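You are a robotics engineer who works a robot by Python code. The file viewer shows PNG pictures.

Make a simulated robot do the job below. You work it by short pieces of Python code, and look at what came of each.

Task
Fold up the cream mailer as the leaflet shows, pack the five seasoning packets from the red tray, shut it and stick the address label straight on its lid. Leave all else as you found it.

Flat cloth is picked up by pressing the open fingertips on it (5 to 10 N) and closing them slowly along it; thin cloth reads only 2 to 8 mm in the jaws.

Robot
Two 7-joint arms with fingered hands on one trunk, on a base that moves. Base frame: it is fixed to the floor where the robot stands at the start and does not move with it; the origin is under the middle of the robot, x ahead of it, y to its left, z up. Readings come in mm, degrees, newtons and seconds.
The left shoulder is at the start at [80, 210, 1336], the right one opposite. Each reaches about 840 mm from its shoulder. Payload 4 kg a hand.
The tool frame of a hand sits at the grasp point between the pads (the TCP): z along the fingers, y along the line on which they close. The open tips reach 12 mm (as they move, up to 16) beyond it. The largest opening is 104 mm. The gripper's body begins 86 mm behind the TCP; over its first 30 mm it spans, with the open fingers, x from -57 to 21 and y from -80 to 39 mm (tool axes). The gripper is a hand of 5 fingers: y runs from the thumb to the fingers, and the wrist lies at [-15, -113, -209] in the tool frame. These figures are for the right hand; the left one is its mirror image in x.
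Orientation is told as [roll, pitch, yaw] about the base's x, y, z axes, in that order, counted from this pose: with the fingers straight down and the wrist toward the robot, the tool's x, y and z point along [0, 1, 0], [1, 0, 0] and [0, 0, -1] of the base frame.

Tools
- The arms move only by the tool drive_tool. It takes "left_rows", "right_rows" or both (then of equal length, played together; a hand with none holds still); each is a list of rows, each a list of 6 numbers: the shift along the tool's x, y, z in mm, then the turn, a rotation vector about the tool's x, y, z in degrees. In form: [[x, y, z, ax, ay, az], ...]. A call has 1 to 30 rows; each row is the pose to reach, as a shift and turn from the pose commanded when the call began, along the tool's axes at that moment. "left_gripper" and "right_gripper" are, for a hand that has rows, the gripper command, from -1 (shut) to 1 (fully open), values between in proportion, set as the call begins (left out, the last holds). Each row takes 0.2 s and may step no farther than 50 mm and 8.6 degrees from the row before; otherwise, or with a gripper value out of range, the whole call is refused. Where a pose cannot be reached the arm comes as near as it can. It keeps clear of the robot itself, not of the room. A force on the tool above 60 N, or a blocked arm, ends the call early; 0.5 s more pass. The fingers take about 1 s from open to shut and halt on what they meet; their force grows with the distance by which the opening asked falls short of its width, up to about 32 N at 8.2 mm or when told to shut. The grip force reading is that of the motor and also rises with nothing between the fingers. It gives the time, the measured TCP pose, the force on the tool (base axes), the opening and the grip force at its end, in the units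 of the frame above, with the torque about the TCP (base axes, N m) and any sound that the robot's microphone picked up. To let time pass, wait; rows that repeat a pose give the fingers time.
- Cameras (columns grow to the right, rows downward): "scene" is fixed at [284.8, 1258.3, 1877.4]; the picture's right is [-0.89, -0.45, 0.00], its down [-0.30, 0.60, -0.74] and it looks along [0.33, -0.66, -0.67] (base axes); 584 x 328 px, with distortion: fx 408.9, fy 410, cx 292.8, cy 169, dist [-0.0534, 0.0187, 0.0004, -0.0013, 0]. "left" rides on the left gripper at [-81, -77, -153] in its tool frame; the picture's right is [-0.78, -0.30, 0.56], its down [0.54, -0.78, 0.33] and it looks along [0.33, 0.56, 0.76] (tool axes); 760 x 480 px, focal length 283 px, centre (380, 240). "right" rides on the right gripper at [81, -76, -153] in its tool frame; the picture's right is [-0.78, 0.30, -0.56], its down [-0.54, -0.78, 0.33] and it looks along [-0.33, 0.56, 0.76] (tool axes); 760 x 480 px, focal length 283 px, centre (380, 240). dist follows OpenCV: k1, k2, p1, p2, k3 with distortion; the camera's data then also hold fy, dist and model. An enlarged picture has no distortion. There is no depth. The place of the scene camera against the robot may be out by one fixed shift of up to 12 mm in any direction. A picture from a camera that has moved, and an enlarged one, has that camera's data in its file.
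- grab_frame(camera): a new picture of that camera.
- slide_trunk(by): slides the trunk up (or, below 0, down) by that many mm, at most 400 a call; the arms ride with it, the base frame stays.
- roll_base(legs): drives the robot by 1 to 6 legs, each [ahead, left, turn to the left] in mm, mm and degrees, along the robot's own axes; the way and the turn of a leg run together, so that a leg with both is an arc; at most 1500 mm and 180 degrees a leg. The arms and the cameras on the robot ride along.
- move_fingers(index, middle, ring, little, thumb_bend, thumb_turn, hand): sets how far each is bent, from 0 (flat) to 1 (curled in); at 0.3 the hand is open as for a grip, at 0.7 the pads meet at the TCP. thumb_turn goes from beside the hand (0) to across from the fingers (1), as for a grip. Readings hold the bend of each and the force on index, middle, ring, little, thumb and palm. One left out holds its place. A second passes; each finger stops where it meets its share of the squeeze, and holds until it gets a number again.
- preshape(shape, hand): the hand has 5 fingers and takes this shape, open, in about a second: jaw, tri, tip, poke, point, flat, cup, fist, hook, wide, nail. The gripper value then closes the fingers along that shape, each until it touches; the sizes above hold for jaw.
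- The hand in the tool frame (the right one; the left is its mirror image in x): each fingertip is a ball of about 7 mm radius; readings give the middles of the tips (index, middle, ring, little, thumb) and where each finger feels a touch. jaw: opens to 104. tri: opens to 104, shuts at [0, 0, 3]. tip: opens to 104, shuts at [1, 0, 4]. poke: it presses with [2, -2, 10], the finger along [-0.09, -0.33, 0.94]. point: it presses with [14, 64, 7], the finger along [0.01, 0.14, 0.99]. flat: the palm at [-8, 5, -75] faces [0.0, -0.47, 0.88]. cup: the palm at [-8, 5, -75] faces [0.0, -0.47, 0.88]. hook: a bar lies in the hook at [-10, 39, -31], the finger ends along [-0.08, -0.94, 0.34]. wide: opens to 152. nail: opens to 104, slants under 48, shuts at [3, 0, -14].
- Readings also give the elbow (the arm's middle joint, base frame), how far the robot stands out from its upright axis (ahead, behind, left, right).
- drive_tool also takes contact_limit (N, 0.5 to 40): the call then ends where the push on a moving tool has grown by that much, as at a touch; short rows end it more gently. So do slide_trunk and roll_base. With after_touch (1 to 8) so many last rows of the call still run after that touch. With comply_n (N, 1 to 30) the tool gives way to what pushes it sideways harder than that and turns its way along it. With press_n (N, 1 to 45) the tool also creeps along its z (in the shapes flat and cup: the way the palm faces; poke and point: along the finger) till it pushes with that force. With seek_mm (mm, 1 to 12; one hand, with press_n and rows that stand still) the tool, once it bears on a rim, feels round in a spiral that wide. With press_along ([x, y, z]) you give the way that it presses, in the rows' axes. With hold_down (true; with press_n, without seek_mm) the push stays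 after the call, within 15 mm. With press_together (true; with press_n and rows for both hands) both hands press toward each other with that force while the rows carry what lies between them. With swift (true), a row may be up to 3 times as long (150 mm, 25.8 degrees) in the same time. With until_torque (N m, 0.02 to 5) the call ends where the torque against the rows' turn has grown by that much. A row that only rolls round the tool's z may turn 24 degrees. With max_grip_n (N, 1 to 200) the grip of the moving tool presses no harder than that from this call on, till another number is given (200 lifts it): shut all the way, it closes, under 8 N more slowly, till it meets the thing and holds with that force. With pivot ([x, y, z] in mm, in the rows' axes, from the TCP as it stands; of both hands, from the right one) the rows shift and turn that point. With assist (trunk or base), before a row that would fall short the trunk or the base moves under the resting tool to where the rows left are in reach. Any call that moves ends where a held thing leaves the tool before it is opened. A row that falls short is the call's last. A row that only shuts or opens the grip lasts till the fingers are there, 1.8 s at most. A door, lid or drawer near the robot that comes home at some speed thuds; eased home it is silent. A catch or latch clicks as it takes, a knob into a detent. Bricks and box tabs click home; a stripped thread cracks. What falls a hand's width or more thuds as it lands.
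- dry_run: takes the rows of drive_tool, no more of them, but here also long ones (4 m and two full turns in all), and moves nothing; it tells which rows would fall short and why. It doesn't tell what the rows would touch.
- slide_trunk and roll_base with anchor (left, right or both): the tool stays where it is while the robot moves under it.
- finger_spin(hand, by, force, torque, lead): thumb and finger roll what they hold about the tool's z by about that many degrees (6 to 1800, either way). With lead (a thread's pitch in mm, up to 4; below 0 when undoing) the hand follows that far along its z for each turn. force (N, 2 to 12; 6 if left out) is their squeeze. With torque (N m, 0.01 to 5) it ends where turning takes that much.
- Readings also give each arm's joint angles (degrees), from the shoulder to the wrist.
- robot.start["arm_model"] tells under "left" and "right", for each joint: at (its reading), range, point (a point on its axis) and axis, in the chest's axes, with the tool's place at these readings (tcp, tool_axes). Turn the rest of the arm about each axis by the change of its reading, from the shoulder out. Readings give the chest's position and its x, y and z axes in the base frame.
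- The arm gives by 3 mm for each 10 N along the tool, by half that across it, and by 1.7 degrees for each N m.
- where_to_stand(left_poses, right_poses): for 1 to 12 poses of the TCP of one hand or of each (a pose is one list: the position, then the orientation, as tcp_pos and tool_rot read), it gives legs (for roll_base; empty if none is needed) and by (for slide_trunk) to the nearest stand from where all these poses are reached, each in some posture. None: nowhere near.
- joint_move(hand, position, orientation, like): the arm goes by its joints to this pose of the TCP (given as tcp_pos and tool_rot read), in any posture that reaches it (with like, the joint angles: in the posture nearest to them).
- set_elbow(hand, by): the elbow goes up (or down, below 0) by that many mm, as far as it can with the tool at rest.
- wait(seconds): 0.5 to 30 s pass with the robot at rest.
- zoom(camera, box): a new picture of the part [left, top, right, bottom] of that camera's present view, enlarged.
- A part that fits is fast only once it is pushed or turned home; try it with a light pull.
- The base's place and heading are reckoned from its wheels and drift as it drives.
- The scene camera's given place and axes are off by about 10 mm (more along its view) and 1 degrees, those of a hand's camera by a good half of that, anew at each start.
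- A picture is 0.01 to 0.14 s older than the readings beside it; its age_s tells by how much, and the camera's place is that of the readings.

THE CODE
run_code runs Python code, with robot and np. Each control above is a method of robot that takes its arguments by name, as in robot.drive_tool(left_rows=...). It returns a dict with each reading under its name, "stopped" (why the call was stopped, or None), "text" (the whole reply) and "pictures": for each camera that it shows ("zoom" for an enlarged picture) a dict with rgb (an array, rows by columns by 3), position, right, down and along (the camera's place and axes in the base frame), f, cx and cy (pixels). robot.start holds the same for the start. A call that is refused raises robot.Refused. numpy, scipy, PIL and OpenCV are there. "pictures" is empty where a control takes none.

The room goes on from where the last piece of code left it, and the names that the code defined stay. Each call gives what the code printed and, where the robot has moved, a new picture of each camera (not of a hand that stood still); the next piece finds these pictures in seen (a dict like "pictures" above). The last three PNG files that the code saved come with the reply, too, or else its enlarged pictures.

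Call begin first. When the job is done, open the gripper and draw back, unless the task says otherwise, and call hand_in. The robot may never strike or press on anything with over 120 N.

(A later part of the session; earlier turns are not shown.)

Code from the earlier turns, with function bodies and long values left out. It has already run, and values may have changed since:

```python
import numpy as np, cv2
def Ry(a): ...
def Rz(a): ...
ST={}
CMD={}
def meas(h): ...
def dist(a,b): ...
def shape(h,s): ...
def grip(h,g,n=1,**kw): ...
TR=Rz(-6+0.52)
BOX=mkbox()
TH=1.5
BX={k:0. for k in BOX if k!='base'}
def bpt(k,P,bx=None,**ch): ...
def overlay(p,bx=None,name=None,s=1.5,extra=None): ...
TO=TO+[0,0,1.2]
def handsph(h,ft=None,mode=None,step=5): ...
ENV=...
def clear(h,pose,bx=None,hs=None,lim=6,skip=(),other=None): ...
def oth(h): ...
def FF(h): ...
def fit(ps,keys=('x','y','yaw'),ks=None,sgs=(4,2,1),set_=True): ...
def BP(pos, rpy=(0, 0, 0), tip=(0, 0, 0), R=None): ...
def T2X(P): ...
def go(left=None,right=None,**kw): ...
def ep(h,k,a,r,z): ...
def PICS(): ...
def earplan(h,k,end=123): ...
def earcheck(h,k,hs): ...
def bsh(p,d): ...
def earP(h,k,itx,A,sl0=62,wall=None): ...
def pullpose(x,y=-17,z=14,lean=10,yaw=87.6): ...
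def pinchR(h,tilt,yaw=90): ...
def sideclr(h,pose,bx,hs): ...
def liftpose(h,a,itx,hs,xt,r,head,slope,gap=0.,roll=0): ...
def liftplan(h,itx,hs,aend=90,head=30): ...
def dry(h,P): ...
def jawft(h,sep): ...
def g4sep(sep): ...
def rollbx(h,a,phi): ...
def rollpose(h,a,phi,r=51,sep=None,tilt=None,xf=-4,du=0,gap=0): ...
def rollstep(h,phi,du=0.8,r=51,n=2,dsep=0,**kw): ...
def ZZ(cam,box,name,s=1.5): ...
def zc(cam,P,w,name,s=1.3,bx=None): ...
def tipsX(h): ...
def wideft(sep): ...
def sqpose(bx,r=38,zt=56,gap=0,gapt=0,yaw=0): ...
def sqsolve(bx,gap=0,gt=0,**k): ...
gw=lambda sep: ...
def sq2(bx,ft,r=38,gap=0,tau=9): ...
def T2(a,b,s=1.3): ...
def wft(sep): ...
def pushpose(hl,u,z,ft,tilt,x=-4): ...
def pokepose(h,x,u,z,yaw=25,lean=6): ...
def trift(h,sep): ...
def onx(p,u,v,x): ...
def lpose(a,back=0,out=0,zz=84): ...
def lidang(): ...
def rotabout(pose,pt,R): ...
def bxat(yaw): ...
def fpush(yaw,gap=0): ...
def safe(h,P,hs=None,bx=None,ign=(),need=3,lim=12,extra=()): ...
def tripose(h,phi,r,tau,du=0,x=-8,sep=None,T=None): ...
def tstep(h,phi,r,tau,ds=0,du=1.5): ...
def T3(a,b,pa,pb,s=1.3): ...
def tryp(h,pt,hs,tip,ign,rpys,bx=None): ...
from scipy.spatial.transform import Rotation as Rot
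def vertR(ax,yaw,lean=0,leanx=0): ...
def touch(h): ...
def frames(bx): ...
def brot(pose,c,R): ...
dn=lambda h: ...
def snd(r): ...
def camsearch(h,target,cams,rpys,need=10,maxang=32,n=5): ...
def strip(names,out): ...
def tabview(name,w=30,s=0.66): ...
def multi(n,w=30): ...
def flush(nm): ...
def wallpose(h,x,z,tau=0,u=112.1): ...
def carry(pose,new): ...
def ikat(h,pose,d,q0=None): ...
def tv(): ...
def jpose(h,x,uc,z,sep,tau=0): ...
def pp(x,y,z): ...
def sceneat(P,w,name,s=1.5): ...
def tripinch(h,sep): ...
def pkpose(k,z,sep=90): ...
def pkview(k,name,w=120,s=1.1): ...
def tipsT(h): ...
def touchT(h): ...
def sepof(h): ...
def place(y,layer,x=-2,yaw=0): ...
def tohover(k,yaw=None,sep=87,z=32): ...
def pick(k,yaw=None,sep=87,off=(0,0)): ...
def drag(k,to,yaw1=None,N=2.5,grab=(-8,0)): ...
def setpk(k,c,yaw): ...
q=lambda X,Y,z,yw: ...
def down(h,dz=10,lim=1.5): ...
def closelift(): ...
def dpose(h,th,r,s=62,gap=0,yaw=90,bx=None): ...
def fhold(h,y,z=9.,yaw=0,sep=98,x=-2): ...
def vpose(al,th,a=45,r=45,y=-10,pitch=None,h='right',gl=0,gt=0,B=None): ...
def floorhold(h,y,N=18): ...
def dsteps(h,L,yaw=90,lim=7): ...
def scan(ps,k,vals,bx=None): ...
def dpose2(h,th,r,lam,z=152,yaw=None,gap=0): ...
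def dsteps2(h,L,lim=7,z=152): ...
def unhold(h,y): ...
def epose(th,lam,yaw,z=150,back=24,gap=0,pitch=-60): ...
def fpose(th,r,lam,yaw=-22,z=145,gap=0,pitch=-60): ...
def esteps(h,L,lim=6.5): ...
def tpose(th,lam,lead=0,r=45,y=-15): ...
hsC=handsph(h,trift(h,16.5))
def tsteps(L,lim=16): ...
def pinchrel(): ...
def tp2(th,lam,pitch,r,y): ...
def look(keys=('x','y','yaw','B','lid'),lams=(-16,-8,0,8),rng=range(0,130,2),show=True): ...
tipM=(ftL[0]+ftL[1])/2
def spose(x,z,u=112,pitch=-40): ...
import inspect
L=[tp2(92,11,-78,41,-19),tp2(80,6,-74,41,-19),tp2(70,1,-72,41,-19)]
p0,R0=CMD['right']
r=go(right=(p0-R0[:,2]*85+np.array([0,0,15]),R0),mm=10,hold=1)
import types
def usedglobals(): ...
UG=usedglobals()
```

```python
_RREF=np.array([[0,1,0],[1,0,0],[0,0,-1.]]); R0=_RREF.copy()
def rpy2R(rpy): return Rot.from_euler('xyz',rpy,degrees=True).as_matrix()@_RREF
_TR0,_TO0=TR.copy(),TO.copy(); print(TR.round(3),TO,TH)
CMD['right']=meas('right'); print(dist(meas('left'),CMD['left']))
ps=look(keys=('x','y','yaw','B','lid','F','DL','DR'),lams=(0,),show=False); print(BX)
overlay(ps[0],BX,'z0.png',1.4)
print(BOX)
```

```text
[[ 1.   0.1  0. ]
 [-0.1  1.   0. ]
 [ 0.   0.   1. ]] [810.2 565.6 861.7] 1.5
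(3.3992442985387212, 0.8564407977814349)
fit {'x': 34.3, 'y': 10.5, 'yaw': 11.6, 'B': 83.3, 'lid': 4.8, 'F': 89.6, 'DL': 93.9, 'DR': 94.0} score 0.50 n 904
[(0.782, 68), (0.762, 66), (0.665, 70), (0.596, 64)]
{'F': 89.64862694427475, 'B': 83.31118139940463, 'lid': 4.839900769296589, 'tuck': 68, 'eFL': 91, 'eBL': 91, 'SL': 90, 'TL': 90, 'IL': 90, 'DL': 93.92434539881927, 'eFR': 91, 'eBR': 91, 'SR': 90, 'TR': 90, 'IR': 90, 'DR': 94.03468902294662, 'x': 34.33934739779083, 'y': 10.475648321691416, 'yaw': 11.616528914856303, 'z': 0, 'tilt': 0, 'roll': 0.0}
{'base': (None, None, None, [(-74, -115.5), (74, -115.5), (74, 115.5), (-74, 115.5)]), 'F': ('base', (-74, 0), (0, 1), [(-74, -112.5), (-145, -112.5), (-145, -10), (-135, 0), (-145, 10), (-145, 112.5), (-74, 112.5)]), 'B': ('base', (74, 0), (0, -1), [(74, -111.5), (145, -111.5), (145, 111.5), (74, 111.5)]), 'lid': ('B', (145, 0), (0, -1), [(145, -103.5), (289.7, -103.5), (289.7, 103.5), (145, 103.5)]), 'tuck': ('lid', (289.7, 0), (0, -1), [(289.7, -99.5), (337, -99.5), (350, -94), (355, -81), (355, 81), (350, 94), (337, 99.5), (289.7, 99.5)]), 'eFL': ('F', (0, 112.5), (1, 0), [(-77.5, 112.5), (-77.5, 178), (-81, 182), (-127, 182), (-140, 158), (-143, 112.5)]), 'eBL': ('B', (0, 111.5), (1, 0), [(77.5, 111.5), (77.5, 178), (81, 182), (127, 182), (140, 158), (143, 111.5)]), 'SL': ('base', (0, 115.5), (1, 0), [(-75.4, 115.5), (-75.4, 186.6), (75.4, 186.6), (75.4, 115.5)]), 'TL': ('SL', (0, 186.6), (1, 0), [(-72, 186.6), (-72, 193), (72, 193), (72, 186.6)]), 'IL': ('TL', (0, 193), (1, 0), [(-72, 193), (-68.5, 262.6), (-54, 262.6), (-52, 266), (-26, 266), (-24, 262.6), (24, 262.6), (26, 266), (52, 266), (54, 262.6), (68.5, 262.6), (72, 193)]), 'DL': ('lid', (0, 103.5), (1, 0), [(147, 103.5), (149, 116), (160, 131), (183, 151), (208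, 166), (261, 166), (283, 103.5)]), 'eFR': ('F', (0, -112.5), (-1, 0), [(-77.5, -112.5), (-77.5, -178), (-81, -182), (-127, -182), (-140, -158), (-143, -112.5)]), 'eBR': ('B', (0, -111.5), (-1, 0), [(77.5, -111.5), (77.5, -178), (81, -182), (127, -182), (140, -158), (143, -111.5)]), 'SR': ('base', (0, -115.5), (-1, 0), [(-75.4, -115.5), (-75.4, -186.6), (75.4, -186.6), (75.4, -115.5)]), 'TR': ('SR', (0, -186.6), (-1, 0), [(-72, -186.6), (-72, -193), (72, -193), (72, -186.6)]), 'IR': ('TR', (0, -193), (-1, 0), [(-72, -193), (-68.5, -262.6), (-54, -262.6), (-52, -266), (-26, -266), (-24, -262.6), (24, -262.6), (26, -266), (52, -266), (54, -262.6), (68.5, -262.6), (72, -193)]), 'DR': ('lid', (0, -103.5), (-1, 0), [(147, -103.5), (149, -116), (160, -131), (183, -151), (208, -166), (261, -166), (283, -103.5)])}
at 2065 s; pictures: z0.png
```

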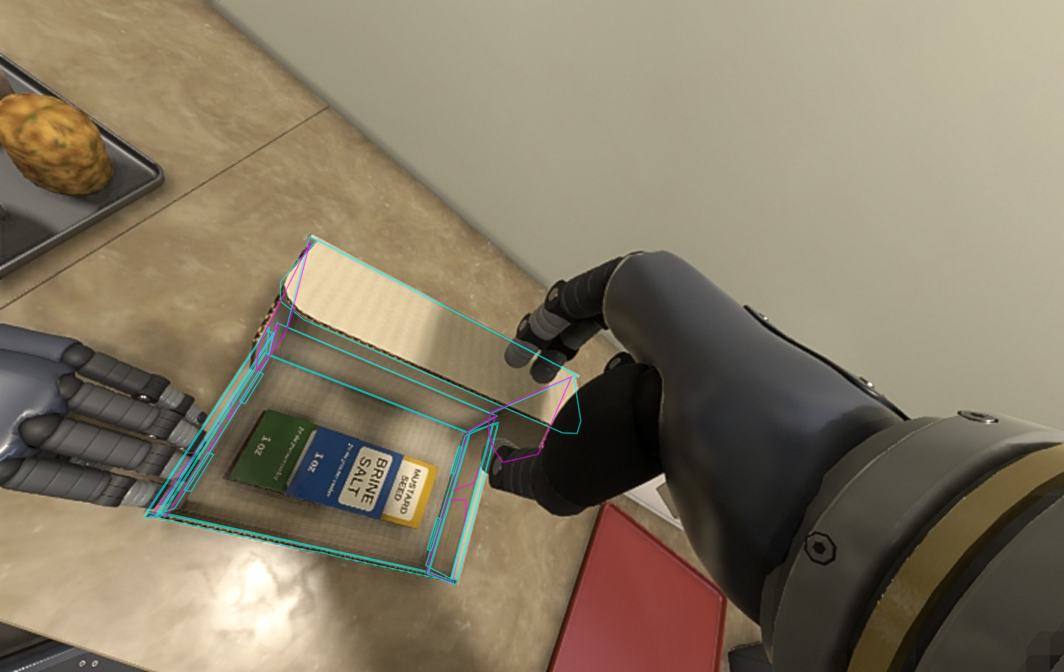

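```python
def lidp(al,a,pitch,y=-12,sep=118,gap=0,th=None,yaw=0):
    ch=dict(lid=180-al-BX['B']); 
    if th is not None: ch['tuck']=th
    f=T2X(bpt('lid',[289.7-a,y,-(TH/2+8.25+gap)],**ch)); ft=jawft('right',sep)
    return BP(f,(0,pitch,yaw),tip=(ft[0]+ft[1])/2),dict(BX,**ch),f
hsR118=handsph('right',jawft('right',118))
for al,a,pt in [(88,20,0),(88,25,10),(88,30,20),(75,25,5),(75,30,10),(60,30,0),(60,35,5),(45,40,0),(45,40,-10),(40,45,-10)]:
    p_,b_,f_=lidp(al,a,pt); q_,e_,m_=ikat('right',p_,(0,0,0))
    c_=clear('right',p_,b_,hsR118,lim=10,other=oth('left') if False else oth('right'))
    cl=clear('left',meas('left'),b_,handsph('left'),lim=25)
    print(al,a,pt,f_.round(),'ik',e_,m_,{k:v for k,v in c_.items() if v<5},'| L',{k:v for k,v in cl.items() if k[1] in('DL','lid','tuck')})
print()
for al,th in [(42,68),(40,85),(36,104),(30,104),(25,104),(21,104)]:
    p_,sep_,pt_,b_=vpose(al,th,45,45,-12); q_,e_,m_=ikat('right',p_,(0,0,0)); c_=clear('right',p_,b_,handsph('right',jawft('right',sep_)),lim=12)
    print(al,th,round(sep_,1),round(pt_,1),'ik',e_,m_,'tip',T2X(bpt('tuck',[355,0,0],**{k:b_[k] for k in('lid','tuck')})).round(1),c_)
```

```text
88 20 0 [ 86. -12. 196.] ik 0.0 28.917584249116018 {('lt2', 'lid'): 0.1, ('md2', 'lid'): 0.3, ('lt1', 'lid'): 4.9, ('ix1', 'lid'): -7.1, ('md1', 'lid'): 4.2, ('rg1', 'lid'): -1.1, ('rg2', 'lid'): -1.1, ('ix2', 'lid'): -7.1, ('lt2', 'tuck'): 0.1, ('md2', 'tuck'): 4.5, ('lt1', 'tuck'): 4.5, ('ix1', 'tuck'): -7.1, ('md1', 'tuck'): 4.2, ('rg1', 'tuck'): -1.1, ('rg2', 'tuck'): -1.1, ('ix2', 'tuck'): -7.1} | L {}
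88 25 10 [ 86. -12. 191.] ik 0.0 26.84257057424489 {('lt2', 'lid'): 2.0, ('md2', 'lid'): 0.3, ('lt1', 'lid'): 3.3, ('ix1', 'lid'): -4.1, ('rg1', 'lid'): 2.0, ('rg2', 'lid'): 2.4, ('ix2', 'lid'): -3.6, ('lt2', 'tuck'): 2.0, ('lt1', 'tuck'): 3.3, ('ix1', 'tuck'): -4.1, ('rg1', 'tuck'): 2.0, ('rg2', 'tuck'): 2.7, ('ix2', 'tuck'): -2.4} | L {}
88 30 20 [ 87. -12. 186.] ik 0.0 23.919208223243302 {('md2', 'lid'): 0.3, ('ix1', 'lid'): 0.1, ('rg2', 'lid'): 3.3, ('ix2', 'lid'): 0.2, ('ix1', 'tuck'): 0.4, ('ix2', 'tuck'): 3.5} | L {}
75 25 5 [ 59. -12. 189.] ik 0.0 26.1189909681828 {('md2', 'lid'): 0.3, ('ix1', 'lid'): -0.6, ('rg2', 'lid'): 3.2, ('ix2', 'lid'): -0.6, ('ix1', 'tuck'): -0.5, ('ix2', 'tuck'): 0.1} | L {}
75 30 10 [ 61. -12. 184.] ik 0.0 26.00010587447497 {('md2', 'lid'): 0.3, ('ix1', 'lid'): 1.3, ('rg2', 'lid'): 3.4, ('ix2', 'lid'): 0.7, ('ix1', 'tuck'): 1.8, ('ix2', 'tuck'): 4.4} | L {}
60 30 0 [ 32. -12. 175.] ik 0.0 24.706929624420013 {('md2', 'lid'): 0.4, ('ix1', 'lid'): 3.2, ('rg2', 'lid'): 3.7, ('ix2', 'lid'): 0.6, ('ix1', 'tuck'): 4.2} | L {('lt2', 'DL'): 16.0, ('rg0', 'DL'): 22.6, ('rg2', 'DL'): 16.3, ('md1', 'DL'): 23.1, ('rg1', 'DL'): 16.3, ('md0', 'DL'): 23.1}
60 35 5 [ 35. -12. 170.] ik 0.0 24.816191702382028 {('md2', 'lid'): 0.4, ('rg2', 'lid'): 3.9, ('ix2', 'lid'): 0.6} | L {('lt2', 'DL'): 16.0, ('rg0', 'DL'): 22.6, ('rg2', 'DL'): 16.3, ('md1', 'DL'): 23.1, ('rg1', 'DL'): 16.3, ('md0', 'DL'): 23.1}
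45 40 0 [ 14. -12. 151.] ik 0.0 24.490297594449913 {('md2', 'lid'): 0.4, ('rg2', 'lid'): 4.3, ('ix2', 'lid'): 0.6} | L {('lt2', 'DL'): 13.7, ('rg0', 'DL'): 20.4, ('md2', 'DL'): 6.6, ('ix1', 'DL'): 22.5, ('md1', 'DL'): 6.6, ('rg1', 'DL'): 8.6, ('rg2', 'DL'): 8.3, ('md0', 'DL'): 14.4, ('ix2', 'DL'): 22.5}
45 40 -10 [ 14. -12. 151.] ik 0.0 33.35413678668395 {('md2', 'lid'): 0.4, ('rg2', 'lid'): 3.9, ('ix2', 'lid'): 0.6} | L {('lt2', 'DL'): 13.7, ('rg0', 'DL'): 20.4, ('md2', 'DL'): 6.6, ('ix1', 'DL'): 22.5, ('md1', 'DL'): 6.6, ('rg1', 'DL'): 8.6, ('rg2', 'DL'): 8.3, ('md0', 'DL'): 14.4, ('ix2', 'DL'): 22.5}
40 45 -10 [ 11. -12. 142.] ik 0.0 34.855240712309026 {('md2', 'lid'): 0.4, ('rg2', 'lid'): 4.1, ('ix2', 'lid'): 0.6} | L {('lt2', 'DL'): 13.2, ('rg0', 'DL'): 19.8, ('md2', 'DL'): 3.6, ('ix1', 'DL'): 17.6, ('md1', 'DL'): 3.6, ('rg1', 'DL'): 8.0, ('rg2', 'DL'): 7.4, ('md0', 'DL'): 13.7, ('ix2', 'DL'): 16.9}

42 68 83.8 8.0 ik 0.0 25.20805665190251 tip [-83.6  -0.  138.8] {('md2', 'lid'): 0.4, ('rg2', 'lid'): 4.6, ('ix2', 'lid'): 0.6, ('th2', 'tuck'): 2.5}
40 85 77.5 -2.5 ik 0.0 28.2566650179225 tip [-74.2   0.  117.6] {('md2', 'lid'): 0.4, ('rg2', 'lid'): 4.4, ('ix2', 'lid'): 0.6, ('th2', 'tuck'): 2.2}
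36 104 68.4 -16.0 ik 0.0 42.79240757594587 tip [-58.6  -0.   95.5] {('md2', 'lid'): 0.4, ('rg2', 'lid'): 4.1, ('ix2', 'lid'): 0.6, ('th2', 'tuck'): 1.8}
30 104 68.4 -22.0 ik 0.0 42.78510700630599 tip [-60.3   0.   80.6] {('md2', 'lid'): 0.4, ('rg2', 'lid'): 4.1, ('ix2', 'lid'): 0.6, ('th2', 'tuck'): 1.8}
25 104 68.4 -27.0 ik 0.0 42.52410401368344 tip [-60.6  -0.   68.2] {('md2', 'lid'): 0.4, ('rg2', 'lid'): 4.1, ('ix2', 'lid'): 0.6, ('th2', 'tuck'): 1.8}
21 104 68.4 -31.0 ik 0.0 43.237518989075 tip [-60.   -0.   58.2] {('th2', 'F'): 4.3, ('md2', 'lid'): 0.4, ('rg2', 'lid'): 4.1, ('ix2', 'lid'): 0.6, ('th2', 'tuck'): 1.8}
at 2065 s; pictures: none, as the robot has not moved
```

```python
def Bx(z): return 74+TH/np.sin(np.radians(BX['B']))+z/np.tan(np.radians(BX['B']))
def bracep(yc,zi,pitch,lean,sep=100,gap=0):
    ft=jawft('left',sep); best=None
    for yw in np.arange(-100,-75,0.5):
        Rm=Rz(yw+90)@Ry(lean)@Rz(-90)@rpy2R([0,pitch,0]); ti=Rm@ft[0]; tt_=Rm@ft[4]; z0=zi-ti[2]
        x1=Bx(zi)+8-ti[0]; x2=Bx(z0+tt_[2])+8-tt_[0]
        if best is None or abs(x1-x2)<best[0]: best=(abs(x1-x2),Rm,max(x1,x2),z0,yw,z0+tt_[2])
    _,Rm,xb,z0,yw,zt=best
    return BP([xb+gap,yc,z0],R=Rm),yw,zt
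hsL100=handsph('left',jawft('left',100))
pR,bR,_=lidp(55,38,0); pV,sepV,_,bV=vpose(42,68,45,45,-12)
for pitch in (0,-10,-20):
  for lean in (10,20,30):
    p_,yw,zt=bracep(-8,56,pitch,lean); q_,e_,m_=ikat('left',p_,(0,0,0))
    c1=clear('left',p_,bR,hsL100,lim=15,other=(pR,hsR118)); c2=clear('left',p_,bV,hsL100,lim=15,other=(pV,handsph('right',jawft('right',sepV))))
    print(pitch,lean,yw,round(zt),'ik',e_,round(m_),q_.round(),{k:v for k,v in c1.items() if k[1] in('B','lid','other','DL') or k[1] in ENV},{k:v for k,v in c2.items() if k[1]=='other'})
print(ENV)
```

```text
0 10 -86.5 56 ik 11.1 2 [ -7.  73. -40.   4.  79. -70. -73.] {('th2', 'B'): -1.0, ('ix2', 'B'): 1.0, ('th1', 'B'): 2.4, ('ix1', 'B'): 2.5, ('th2', 'lid'): -1.0, ('ix2', 'lid'): 1.0, ('th1', 'lid'): 1.8, ('ix1', 'lid'): 2.5} {}
0 20 -86.5 55 ik 33.4 2 [ -6.  73. -39.   4.  81. -73. -70.] {('th2', 'B'): 1.3, ('ix2', 'B'): 1.8, ('th1', 'B'): 4.5, ('ix1', 'B'): 5.4, ('th2', 'lid'): 1.6, ('ix2', 'lid'): 3.6, ('th1', 'lid'): 4.5, ('ix1', 'lid'): 5.4} {}
0 30 -86.5 54 ik 55.2 2 [ -5.  72. -38.   4.  82. -76. -66.] {('th2', 'B'): 1.8, ('ix2', 'B'): 1.9, ('th1', 'B'): 7.0, ('ix1', 'B'): 8.4, ('th2', 'lid'): 4.1, ('ix2', 'lid'): 5.6, ('th1', 'lid'): 7.0, ('ix1', 'lid'): 8.4} {}
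-10 10 -87.0 39 ik 6.9 2 [ -4.  70. -35.   4.  85. -69. -82.] {('ix1', 'B'): 1.7, ('th2', 'B'): -3.9, ('th1', 'B'): -5.1, ('th0', 'B'): 13.9, ('ix2', 'B'): 0.9, ('ix1', 'lid'): 1.7, ('th2', 'lid'): -0.2, ('th1', 'lid'): -5.1, ('cam', 'lid'): 12.5, ('ix0', 'lid'): 14.0, ('th0', 'lid'): 7.1, ('ix2', 'lid'): 0.9} {}
-10 20 -89.0 39 ik 30.9 2 [ -3.  70. -35.   4.  86. -72. -77.] {('th2', 'B'): 0.9, ('ix2', 'B'): 1.8, ('th1', 'B'): 0.9, ('ix1', 'B'): 4.9, ('th2', 'lid'): 3.3, ('ix2', 'lid'): 3.5, ('th1', 'lid'): 1.1, ('ix1', 'lid'): 4.9} {}
-10 30 -90.5 39 ik 53.6 2 [ -3.  69. -34.   4.  86. -75. -72.] {('th2', 'B'): 1.8, ('ix2', 'B'): 1.8, ('th1', 'B'): 4.9, ('ix1', 'B'): 8.0, ('th2', 'lid'): 6.8, ('ix2', 'lid'): 5.7, ('th1', 'lid'): 6.0, ('ix1', 'lid'): 8.0} {}
-20 10 -87.5 22 ik 6.8 2 [ -2.  66. -29.   4.  90. -68. -90.] {('ix1', 'B'): 0.8, ('th2', 'B'): -4.1, ('th1', 'B'): -8.8, ('ix0', 'B'): 13.6, ('th0', 'B'): -4.4, ('ix2', 'B'): 0.7, ('ix1', 'lid'): 0.8, ('th1', 'lid'): -8.7, ('cam', 'lid'): -4.0, ('ix0', 'lid'): 11.1, ('th0', 'lid'): -5.6, ('ix2', 'lid'): 0.8, ('cam', 'DL'): -4.0} {}
-20 20 -91.0 23 ik 31.4 2 [ -1.  66. -30.   4.  91. -72. -84.] {('ix1', 'B'): 4.5, ('th2', 'B'): 0.5, ('th1', 'B'): 0.3, ('th0', 'B'): 3.1, ('ix2', 'B'): 1.9, ('th0', 'lid'): 3.1, ('ix2', 'lid'): 3.7, ('th1', 'lid'): 0.3, ('ix1', 'lid'): 4.5} {}
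-20 30 -94.5 24 ik 55.8 2 [ -1.  66. -30.   4.  90. -75. -78.] {('ix1', 'B'): 8.0, ('th2', 'B'): 1.8, ('th1', 'B'): 5.0, ('th0', 'B'): 12.7, ('ix2', 'B'): 2.0, ('th0', 'lid'): 12.7, ('ix2', 'lid'): 6.2, ('th1', 'lid'): 8.9, ('ix1', 'lid'): 8.0} {}
{'table': ([-145.5, -790, -900], [400, 2000, 0]), 'wall': ([394, -2000, -900], [900, 2000, 2000]), 'roast': ([-70, 298, 0], [230, 800, 20]), 'roast2': ([30, 305, 0], [230, 800, 100]), 'tray': ([-90, -600, 0], [165, -305, 16]), 'leaflet': ([178, -730, 0], [400, -305, 150]), 'leaflet2': ([255, -730, 150], [400, -305, 275])}
at 2065 s; pictures: none, as the robot has not moved
```

```python
def ofs(pose,d): return (pose[0]+TR@(Rz(BX['yaw'])@np.array(d,float)),pose[1])
P_=[ofs(CMD['left'],(0,0,15)),ofs(CMD['left'],(-5,35,45))]
safe('left',P_,ign=[('*','TL'),('*','SL'),('*','IL'),('*','eFL'),('*','F')],need=2)
r=go(left=P_,mm=6,hold=1); print(r['stopped'],FF('left'))
shape('right','jaw'); grip('right',g4sep(52),4)
pF=BP([-74,-38,54],(0,-8,0))
P_=[ofs(CMD['right'],(-110,0,0)),ofs(pF,(-10,0,110)),ofs(pF,(0,0,45))]
safe('right',P_,need=6)
r=go(right=P_,mm=20,hold=1); print(r['stopped'],FF('right'))
ps=look(keys=('x','y','yaw','B','lid','F'),lams=(0,),show=False); overlay(ps[0],BX,'z0.png',1.4); overlay(ps[2],BX,'z1.png',1.2)
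```

```text
safe left min 12 {} 
None [-0.5  0.5  0. ]
safe right min 12 {} 
None [ 0.4 -0.6  0. ]
fit {'x': 36.5, 'y': 13.8, 'yaw': 12.7, 'B': 87.4, 'lid': 0.7, 'F': 87.1} score 0.46 n 761
[(0.712, 68), (0.657, 66), (0.612, 70), (0.576, 64)]
at 2076 s; pictures: scene, right, left, z0.png, z1.png
```

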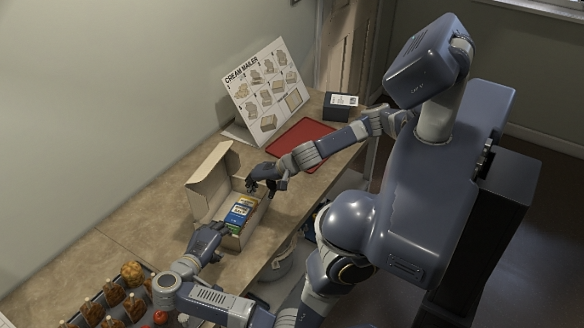

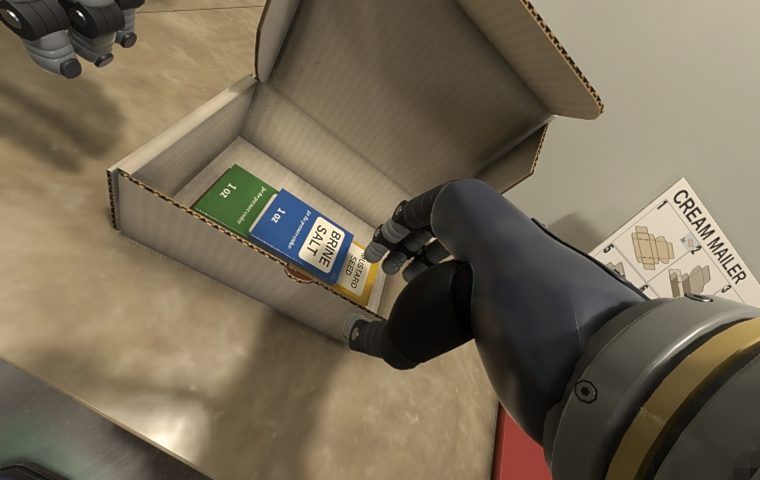

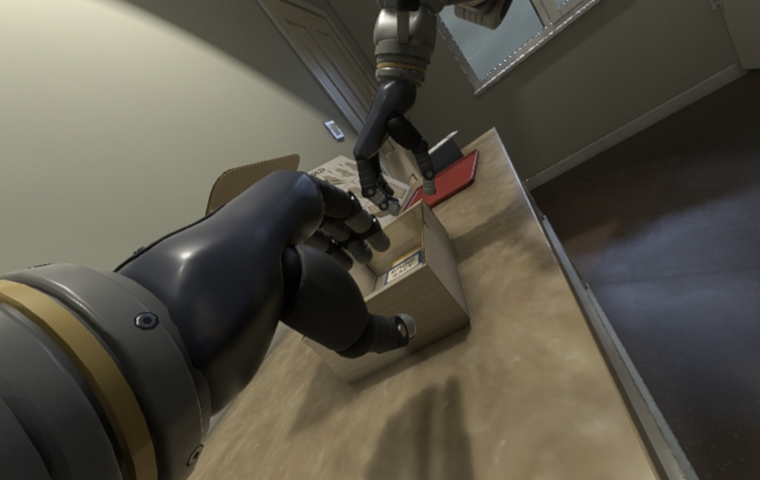

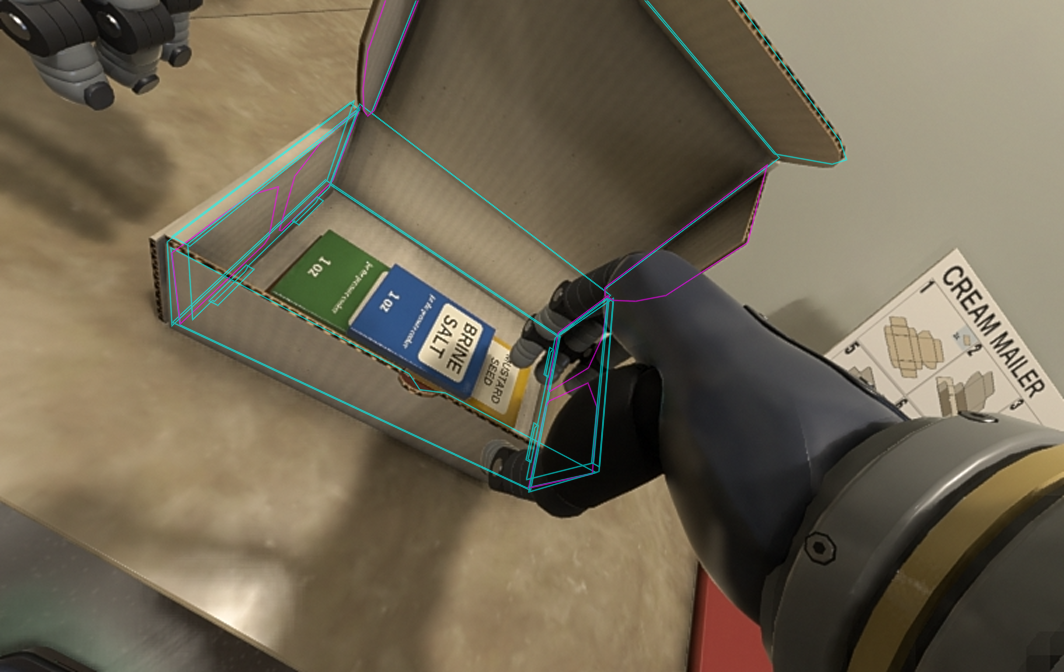

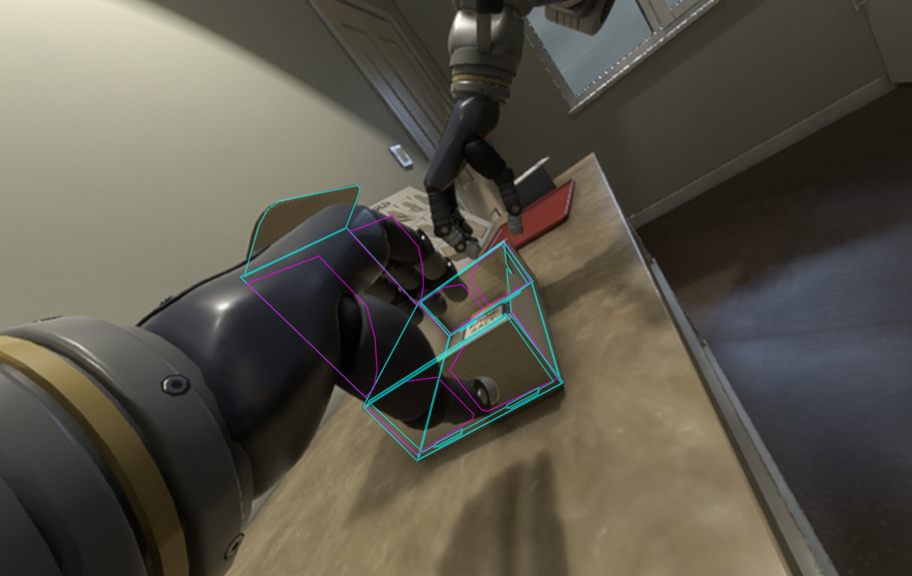

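```python
pF=BP([-76,-38,54],(0,-8,0))
P_=[ofs(pF,(0,0,40)),pF]; safe('right',P_,need=5)
r=go(right=P_,mm=6,hold=1,contact_limit=4); print(r['stopped'],FF('right'),ST['right_finger forces'])
r=grip('right',-1,6,max_grip_n=14); print(r['stopped'],sepof('right'),FF('right'),ST['right_finger forces'],touch('right'))
```

```text
safe right min 12 {} 
None [-0.4  0.2  0.5] [0.0, 0.0, 0.0, 0.0, 0.0, 0.1]
None 13.2 [-0.1 -0.   0.2] [5.7, 4.1, 1.6, 0.4, 11.6, 0.1] [[-74.6, -29.1, 50.9], [-76.1, -46.8, 50.4], [-78.4, -63.0, 54.3], [-79.3, -78.8, 67.5], [-78.9, -36.4, 50.6]]
at 2080 s; pictures: scene, right
```

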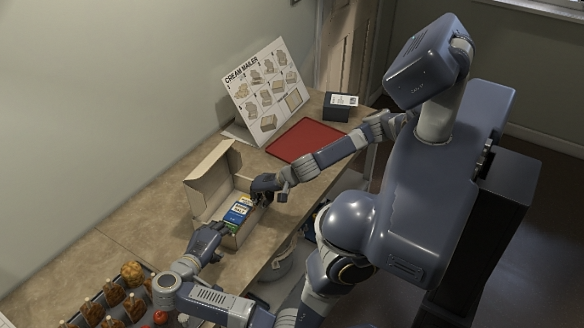

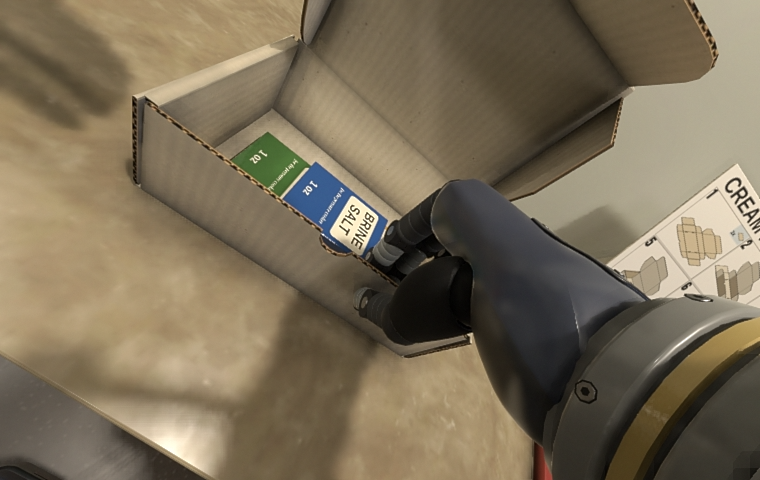

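```python
r=go(left=ofs(CMD['left'],(0,25,30)),mm=15)
BX['yaw']=7; ps=PICS(); fit(ps,('x','y','yaw'))
new=dict(x=-35,y=8,yaw=-0.5); pc=carry(CMD['right'],new)
r=go(right=pc,mm=5,deg=1.5,hold=1); print(r['stopped'],FF('right'),ST['right_finger forces'])
BX.update(new); ps=look(keys=('x','y','yaw','B','lid','F'),lams=(0,),show=False); overlay(ps[0],BX,'z0.png',1.4); overlay(ps[1],BX,'z1.png',1.4)
```

```text
fit {'x': 43.0, 'y': 9.0, 'yaw': 8.1} score 0.45 n 814
None [ 0.2  0.3 -0.3] [7.8, 4.0, 0.5, 0.0, 12.1, 0.1]
fit {'x': -32.8, 'y': 0.2, 'yaw': -7.7, 'B': 83.4, 'lid': 4.1, 'F': 88.8} score 0.47 n 699
[(0.699, 68), (0.645, 66), (0.584, 70), (0.439, 64)]
at 2085 s; pictures: scene, right, left, z0.png, z1.png
```

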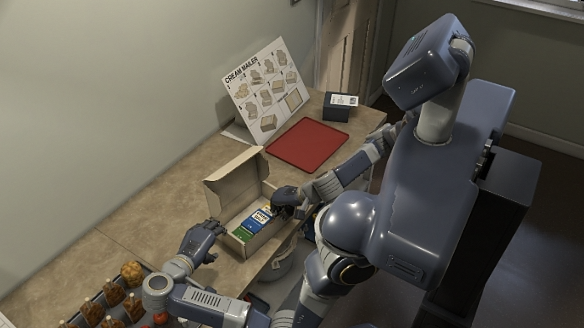

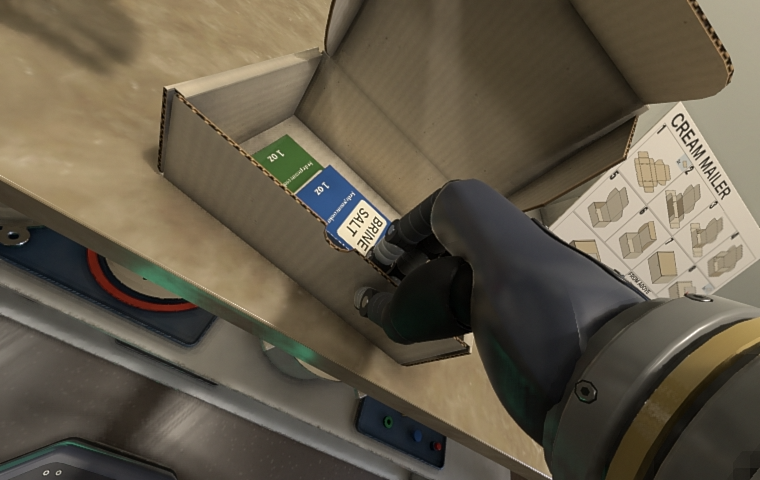

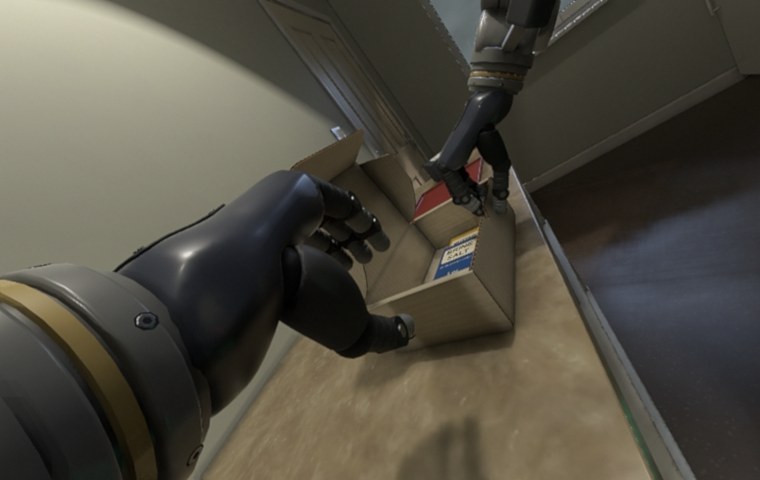

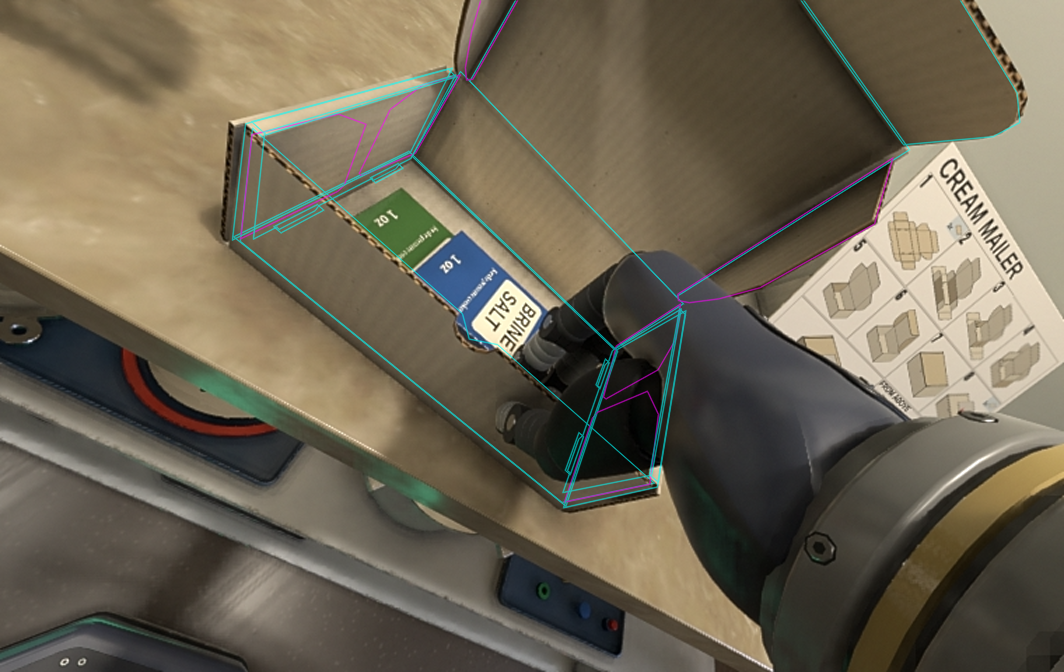

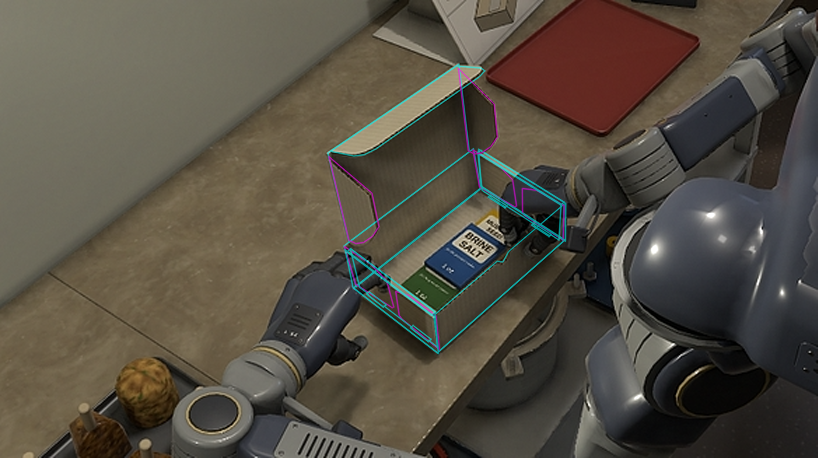

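```python
new=dict(x=-30,y=10,yaw=1.5); pc=carry(CMD['right'],new)
r=go(right=pc,mm=3,deg=1.2,hold=1); print(r['stopped'],FF('right'),ST['right_finger forces'])
BX.update(new); BX['yaw']=0
r=grip('right',g4sep(48),4,max_grip_n=200); print(r['stopped'],sepof('right'),FF('right'))
r=go(right=ofs(CMD['right'],(0,0,50)),mm=8,hold=1); print(r['stopped'],FF('right'))
ps=look(keys=('x','y','yaw','B','lid','F'),lams=(0,),show=False); overlay(ps[0],BX,'z0.png',1.4); overlay(ps[2],BX,'z1.png',1.4)
```

```text
None [-0.4 -0.7  0.9] [9.0, 3.9, 0.1, 0.0, 12.8, 0.1]
None 49.0 [-0.1 -0.2 -0.2]
None [-0.5  0.2  0.7]
fit {'x': -27.6, 'y': 4.3, 'yaw': -4.2, 'B': 83.5, 'lid': 3.9, 'F': 91.3} score 0.50 n 749
[(0.622, 68), (0.617, 66), (0.525, 70), (0.412, 64)]
at 2092 s; pictures: scene, right, z0.png, z1.png
```

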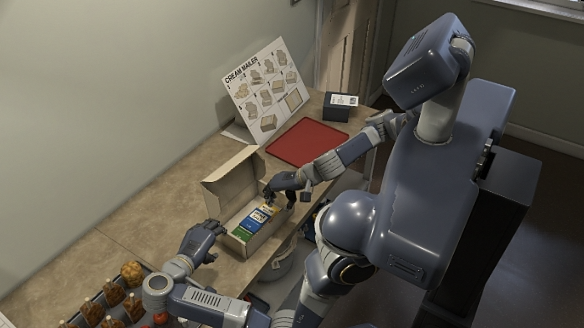

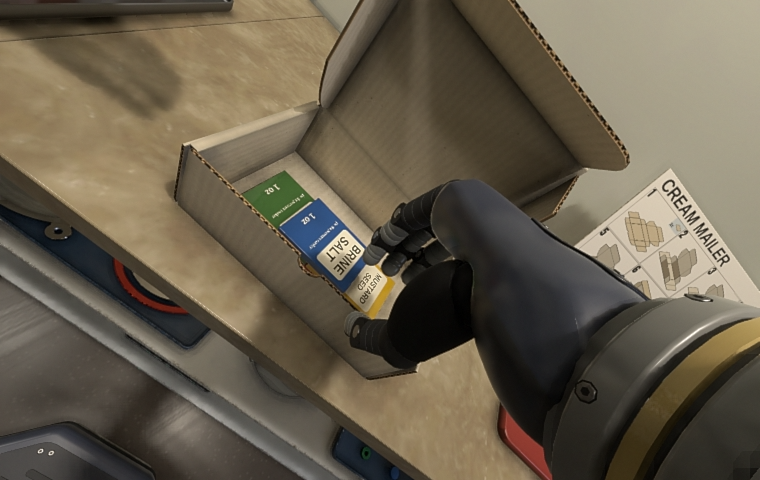

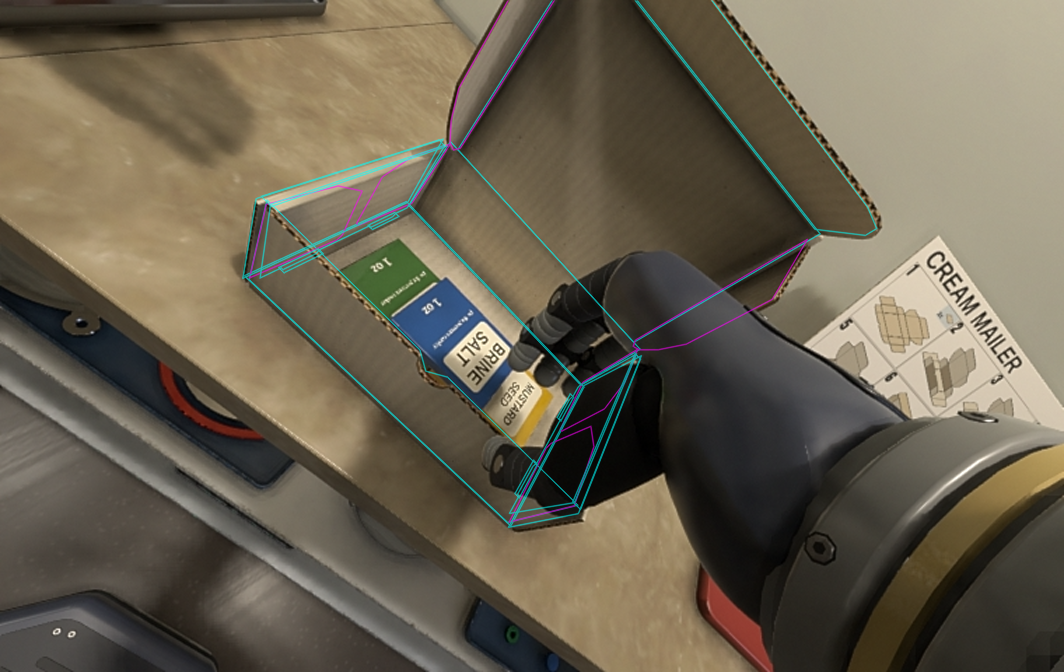

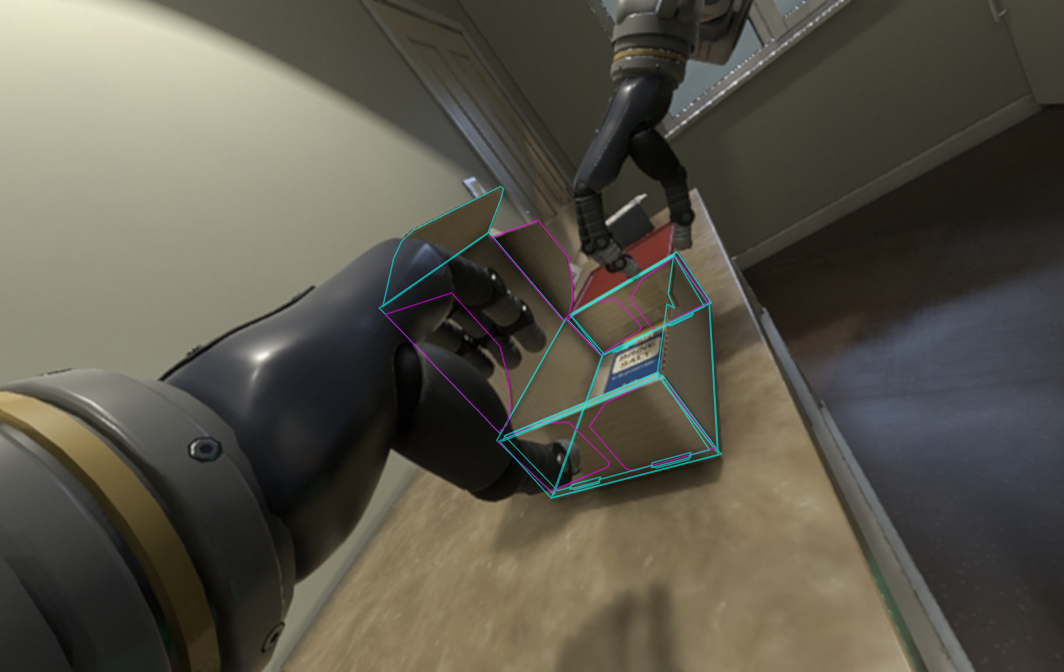

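```python
print(tipM, sepof('left'))
pR,bR,_=lidp(87,28,18,gap=10)
grip('right',1,4)
P_=[ofs(CMD['right'],(-30,0,60)),ofs(BP([-100,-15,290],(0,0,0)),(0,0,0)),ofs(pR,(0,0,95))]
safe('right',P_,need=8); r=go(right=P_,mm=22,hold=1); print(r['stopped'],FF('right'))
P_=[spose(-44,115,125),spose(-44,92)]
safe('left',P_,need=5); r=go(left=P_,mm=12,hold=1); print(r['stopped'],FF('left'))
ps=look(keys=('x','y','yaw','B','lid'),lams=(0,),show=False); overlay(ps[0],BX,'z0.png',1.4); overlay(ps[2],BX,'z1.png',1.2)
print(tipsX('left').round(1))
```

```text
[ 2.6 30.9  4.4] 63.0
safe right min 12 {} 
None [-0.9  0.2  1. ]
safe left min 12 {} 
None [-0.2  0.2 -0.4]
fit {'x': -30.5, 'y': 5.1, 'yaw': -4.3, 'B': 80.7, 'lid': 7.1} score 0.42 n 876
[(0.616, 66), (0.592, 64), (0.569, 68), (0.492, 62)]
[[-49.1 111.7  88.4]
 [-32.1 111.8  88.9]
 [-16.1 113.9  92.7]
 [  0.3 121.  101.8]
 [-42.4 161.1  49.6]]
at 2105 s; pictures: scene, right, left, z0.png, z1.png
```

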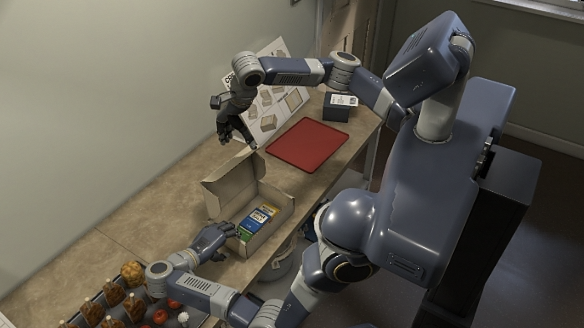

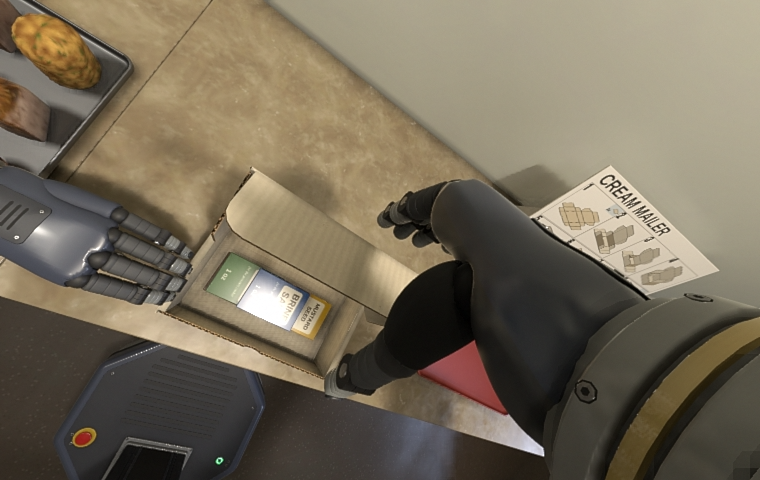

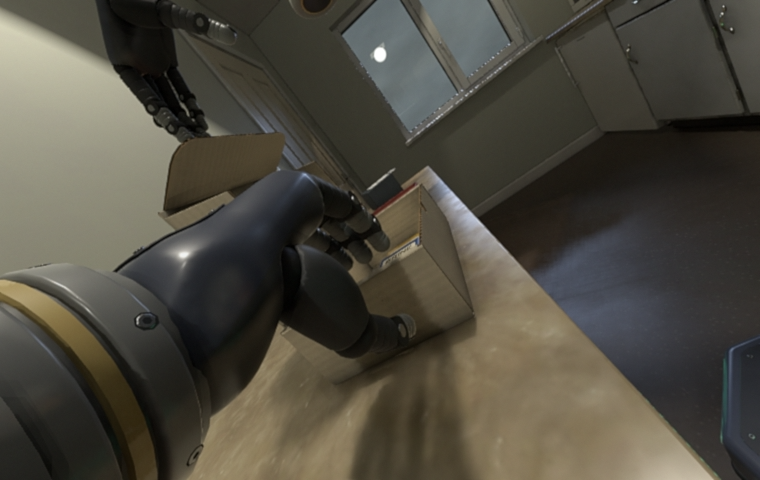

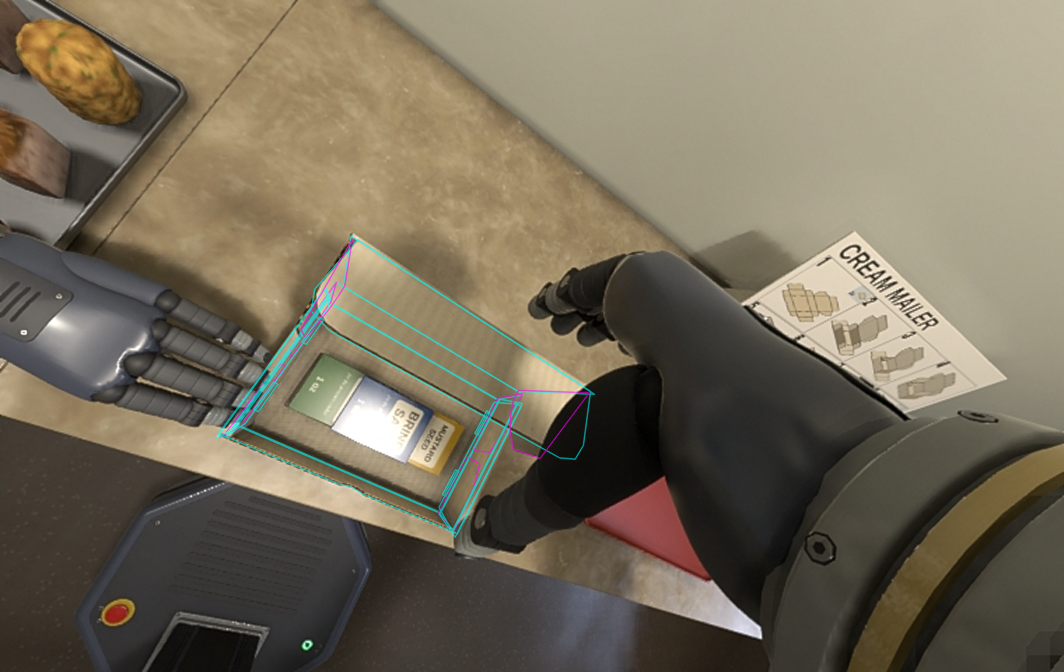

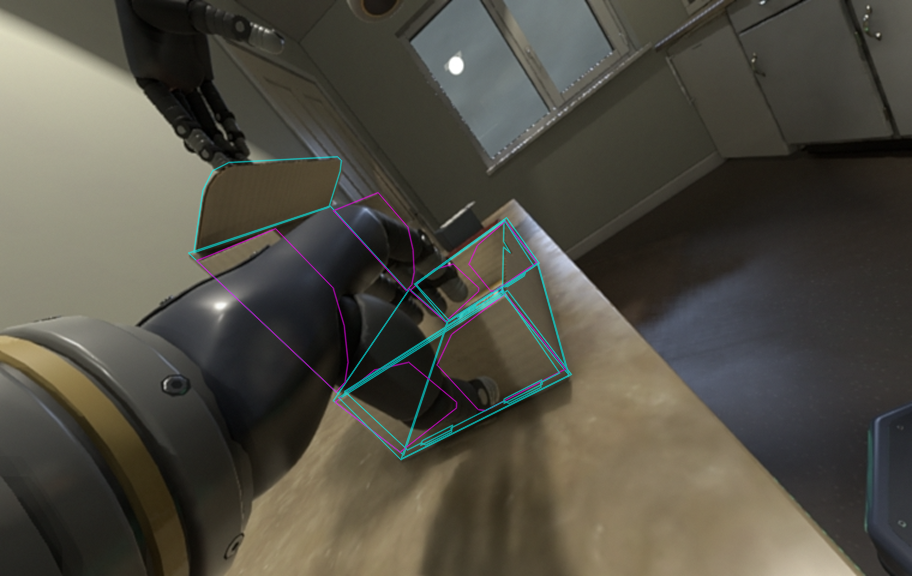

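```python
BX.update(x=-29,B=83.3,lid=4.5,tuck=67)
r=go(left=spose(-53,90),mm=6)
down('left',14,2.0)
r=go(left=[CMD['left']]*8,press_n=8,press_along=dn('left'),hold_down=True); print(r['stopped'],FF('left'),ST['left_finger forces'],touch('left'))
pR,bR,_=lidp(92,28,20,gap=8)
P_=[ofs(pR,(0,0,60)),pR]; safe('right',P_,need=3)
r=go(right=P_,mm=10,hold=1); print(r['stopped'],FF('right'),ST['right_finger forces'])
for al,a,pt in [(85,28,17),(75,30,11),(63,34,4)]:
    p_,b_,f_=lidp(al,a,pt); r=go(right=p_,mm=5,deg=3,hold=2); print(al,r['stopped'],FF('right'),ST['right_finger forces'],FF('left'))
    if r['stopped'] or np.linalg.norm(FF('right'))>6: break
ps=look(keys=('x','y','yaw','B','lid'),lams=(-27,),show=False); overlay(ps[0],BX,'z0.png',1.4); overlay(ps[2],BX,'z1.png',1.2); print(BX)
```

```text
>> stopped in row 14 (left hand): the force on the tool changed by as much as was asked; the commanded pose now lies on the row's line, as far along as the tool got
down [-0.   0.3  0. ] [0.0, 0.5, 0.0, 0.0, 0.0, 0.0] [[-79.9, 121.1, 78.8], [-63.0, 119.9, 79.3], [-69.5, 169.8, 40.0]] [None, [-58.9, 115.5, 72.0], None, None, None]
None [0.4 0.8 6.8] [0.9, 8.0, 0.0, 0.0, 0.0, 0.1] [[-59.3, 110.3, 71.9], [-41.6, 106.6, 71.8], None, None, None]
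safe right min 5.2 {('ix1', 'lid'): (5.2, 9), ('ix1', 'tuck'): (5.2, 9), ('ix2', 'lid'): (5.7, 9), ('ix2', 'tuck'): (5.8, 8), ('md2', 'lid'): (7.1, 6)} 
None [ 0.6 -0.   0.3] [0.0, 0.0, 0.1, 0.2, 0.0, 0.0]
85 None [ 0.6 -0.1 -0.6] [0.9, 0.1, 0.1, 0.0, 0.1, 0.0] [-0.  -0.3  7.7]
75 None [ 1.3 -0.4  0.8] [1.4, 0.0, 0.0, 0.1, 0.1, 0.1] [-0.2 -0.6  7.9]
63 None [1.3 0.3 2.5] [2.5, 0.0, 0.1, 0.0, 0.0, 0.0] [-0.1 -0.9  7.6]
fit {'x': -28.5, 'y': 4.8, 'yaw': -3.9, 'B': 88.0, 'lid': 29.1} score 0.50 n 578
[(0.666, 66), (0.662, 68), (0.561, 64), (0.53, 70)]
{'F': 91.3440208651889, 'B': 87.96180920744209, 'lid': 29.137728400213724, 'tuck': 66, 'eFL': 91, 'eBL': 91, 'SL': 90, 'TL': 90, 'IL': 90, 'DL': 93.92434539881927, 'eFR': 91, 'eBR': 91, 'SR': 90, 'TR': 90, 'IR': 90, 'DR': 94.03468902294662, 'x': -28.548978430084453, 'y': 4.781554855937971, 'yaw': -3.9428052060259047, 'z': 0, 'tilt': 0, 'roll': 0.0}
at 2124 s; pictures: scene, right, left, z0.png, z1.png
```

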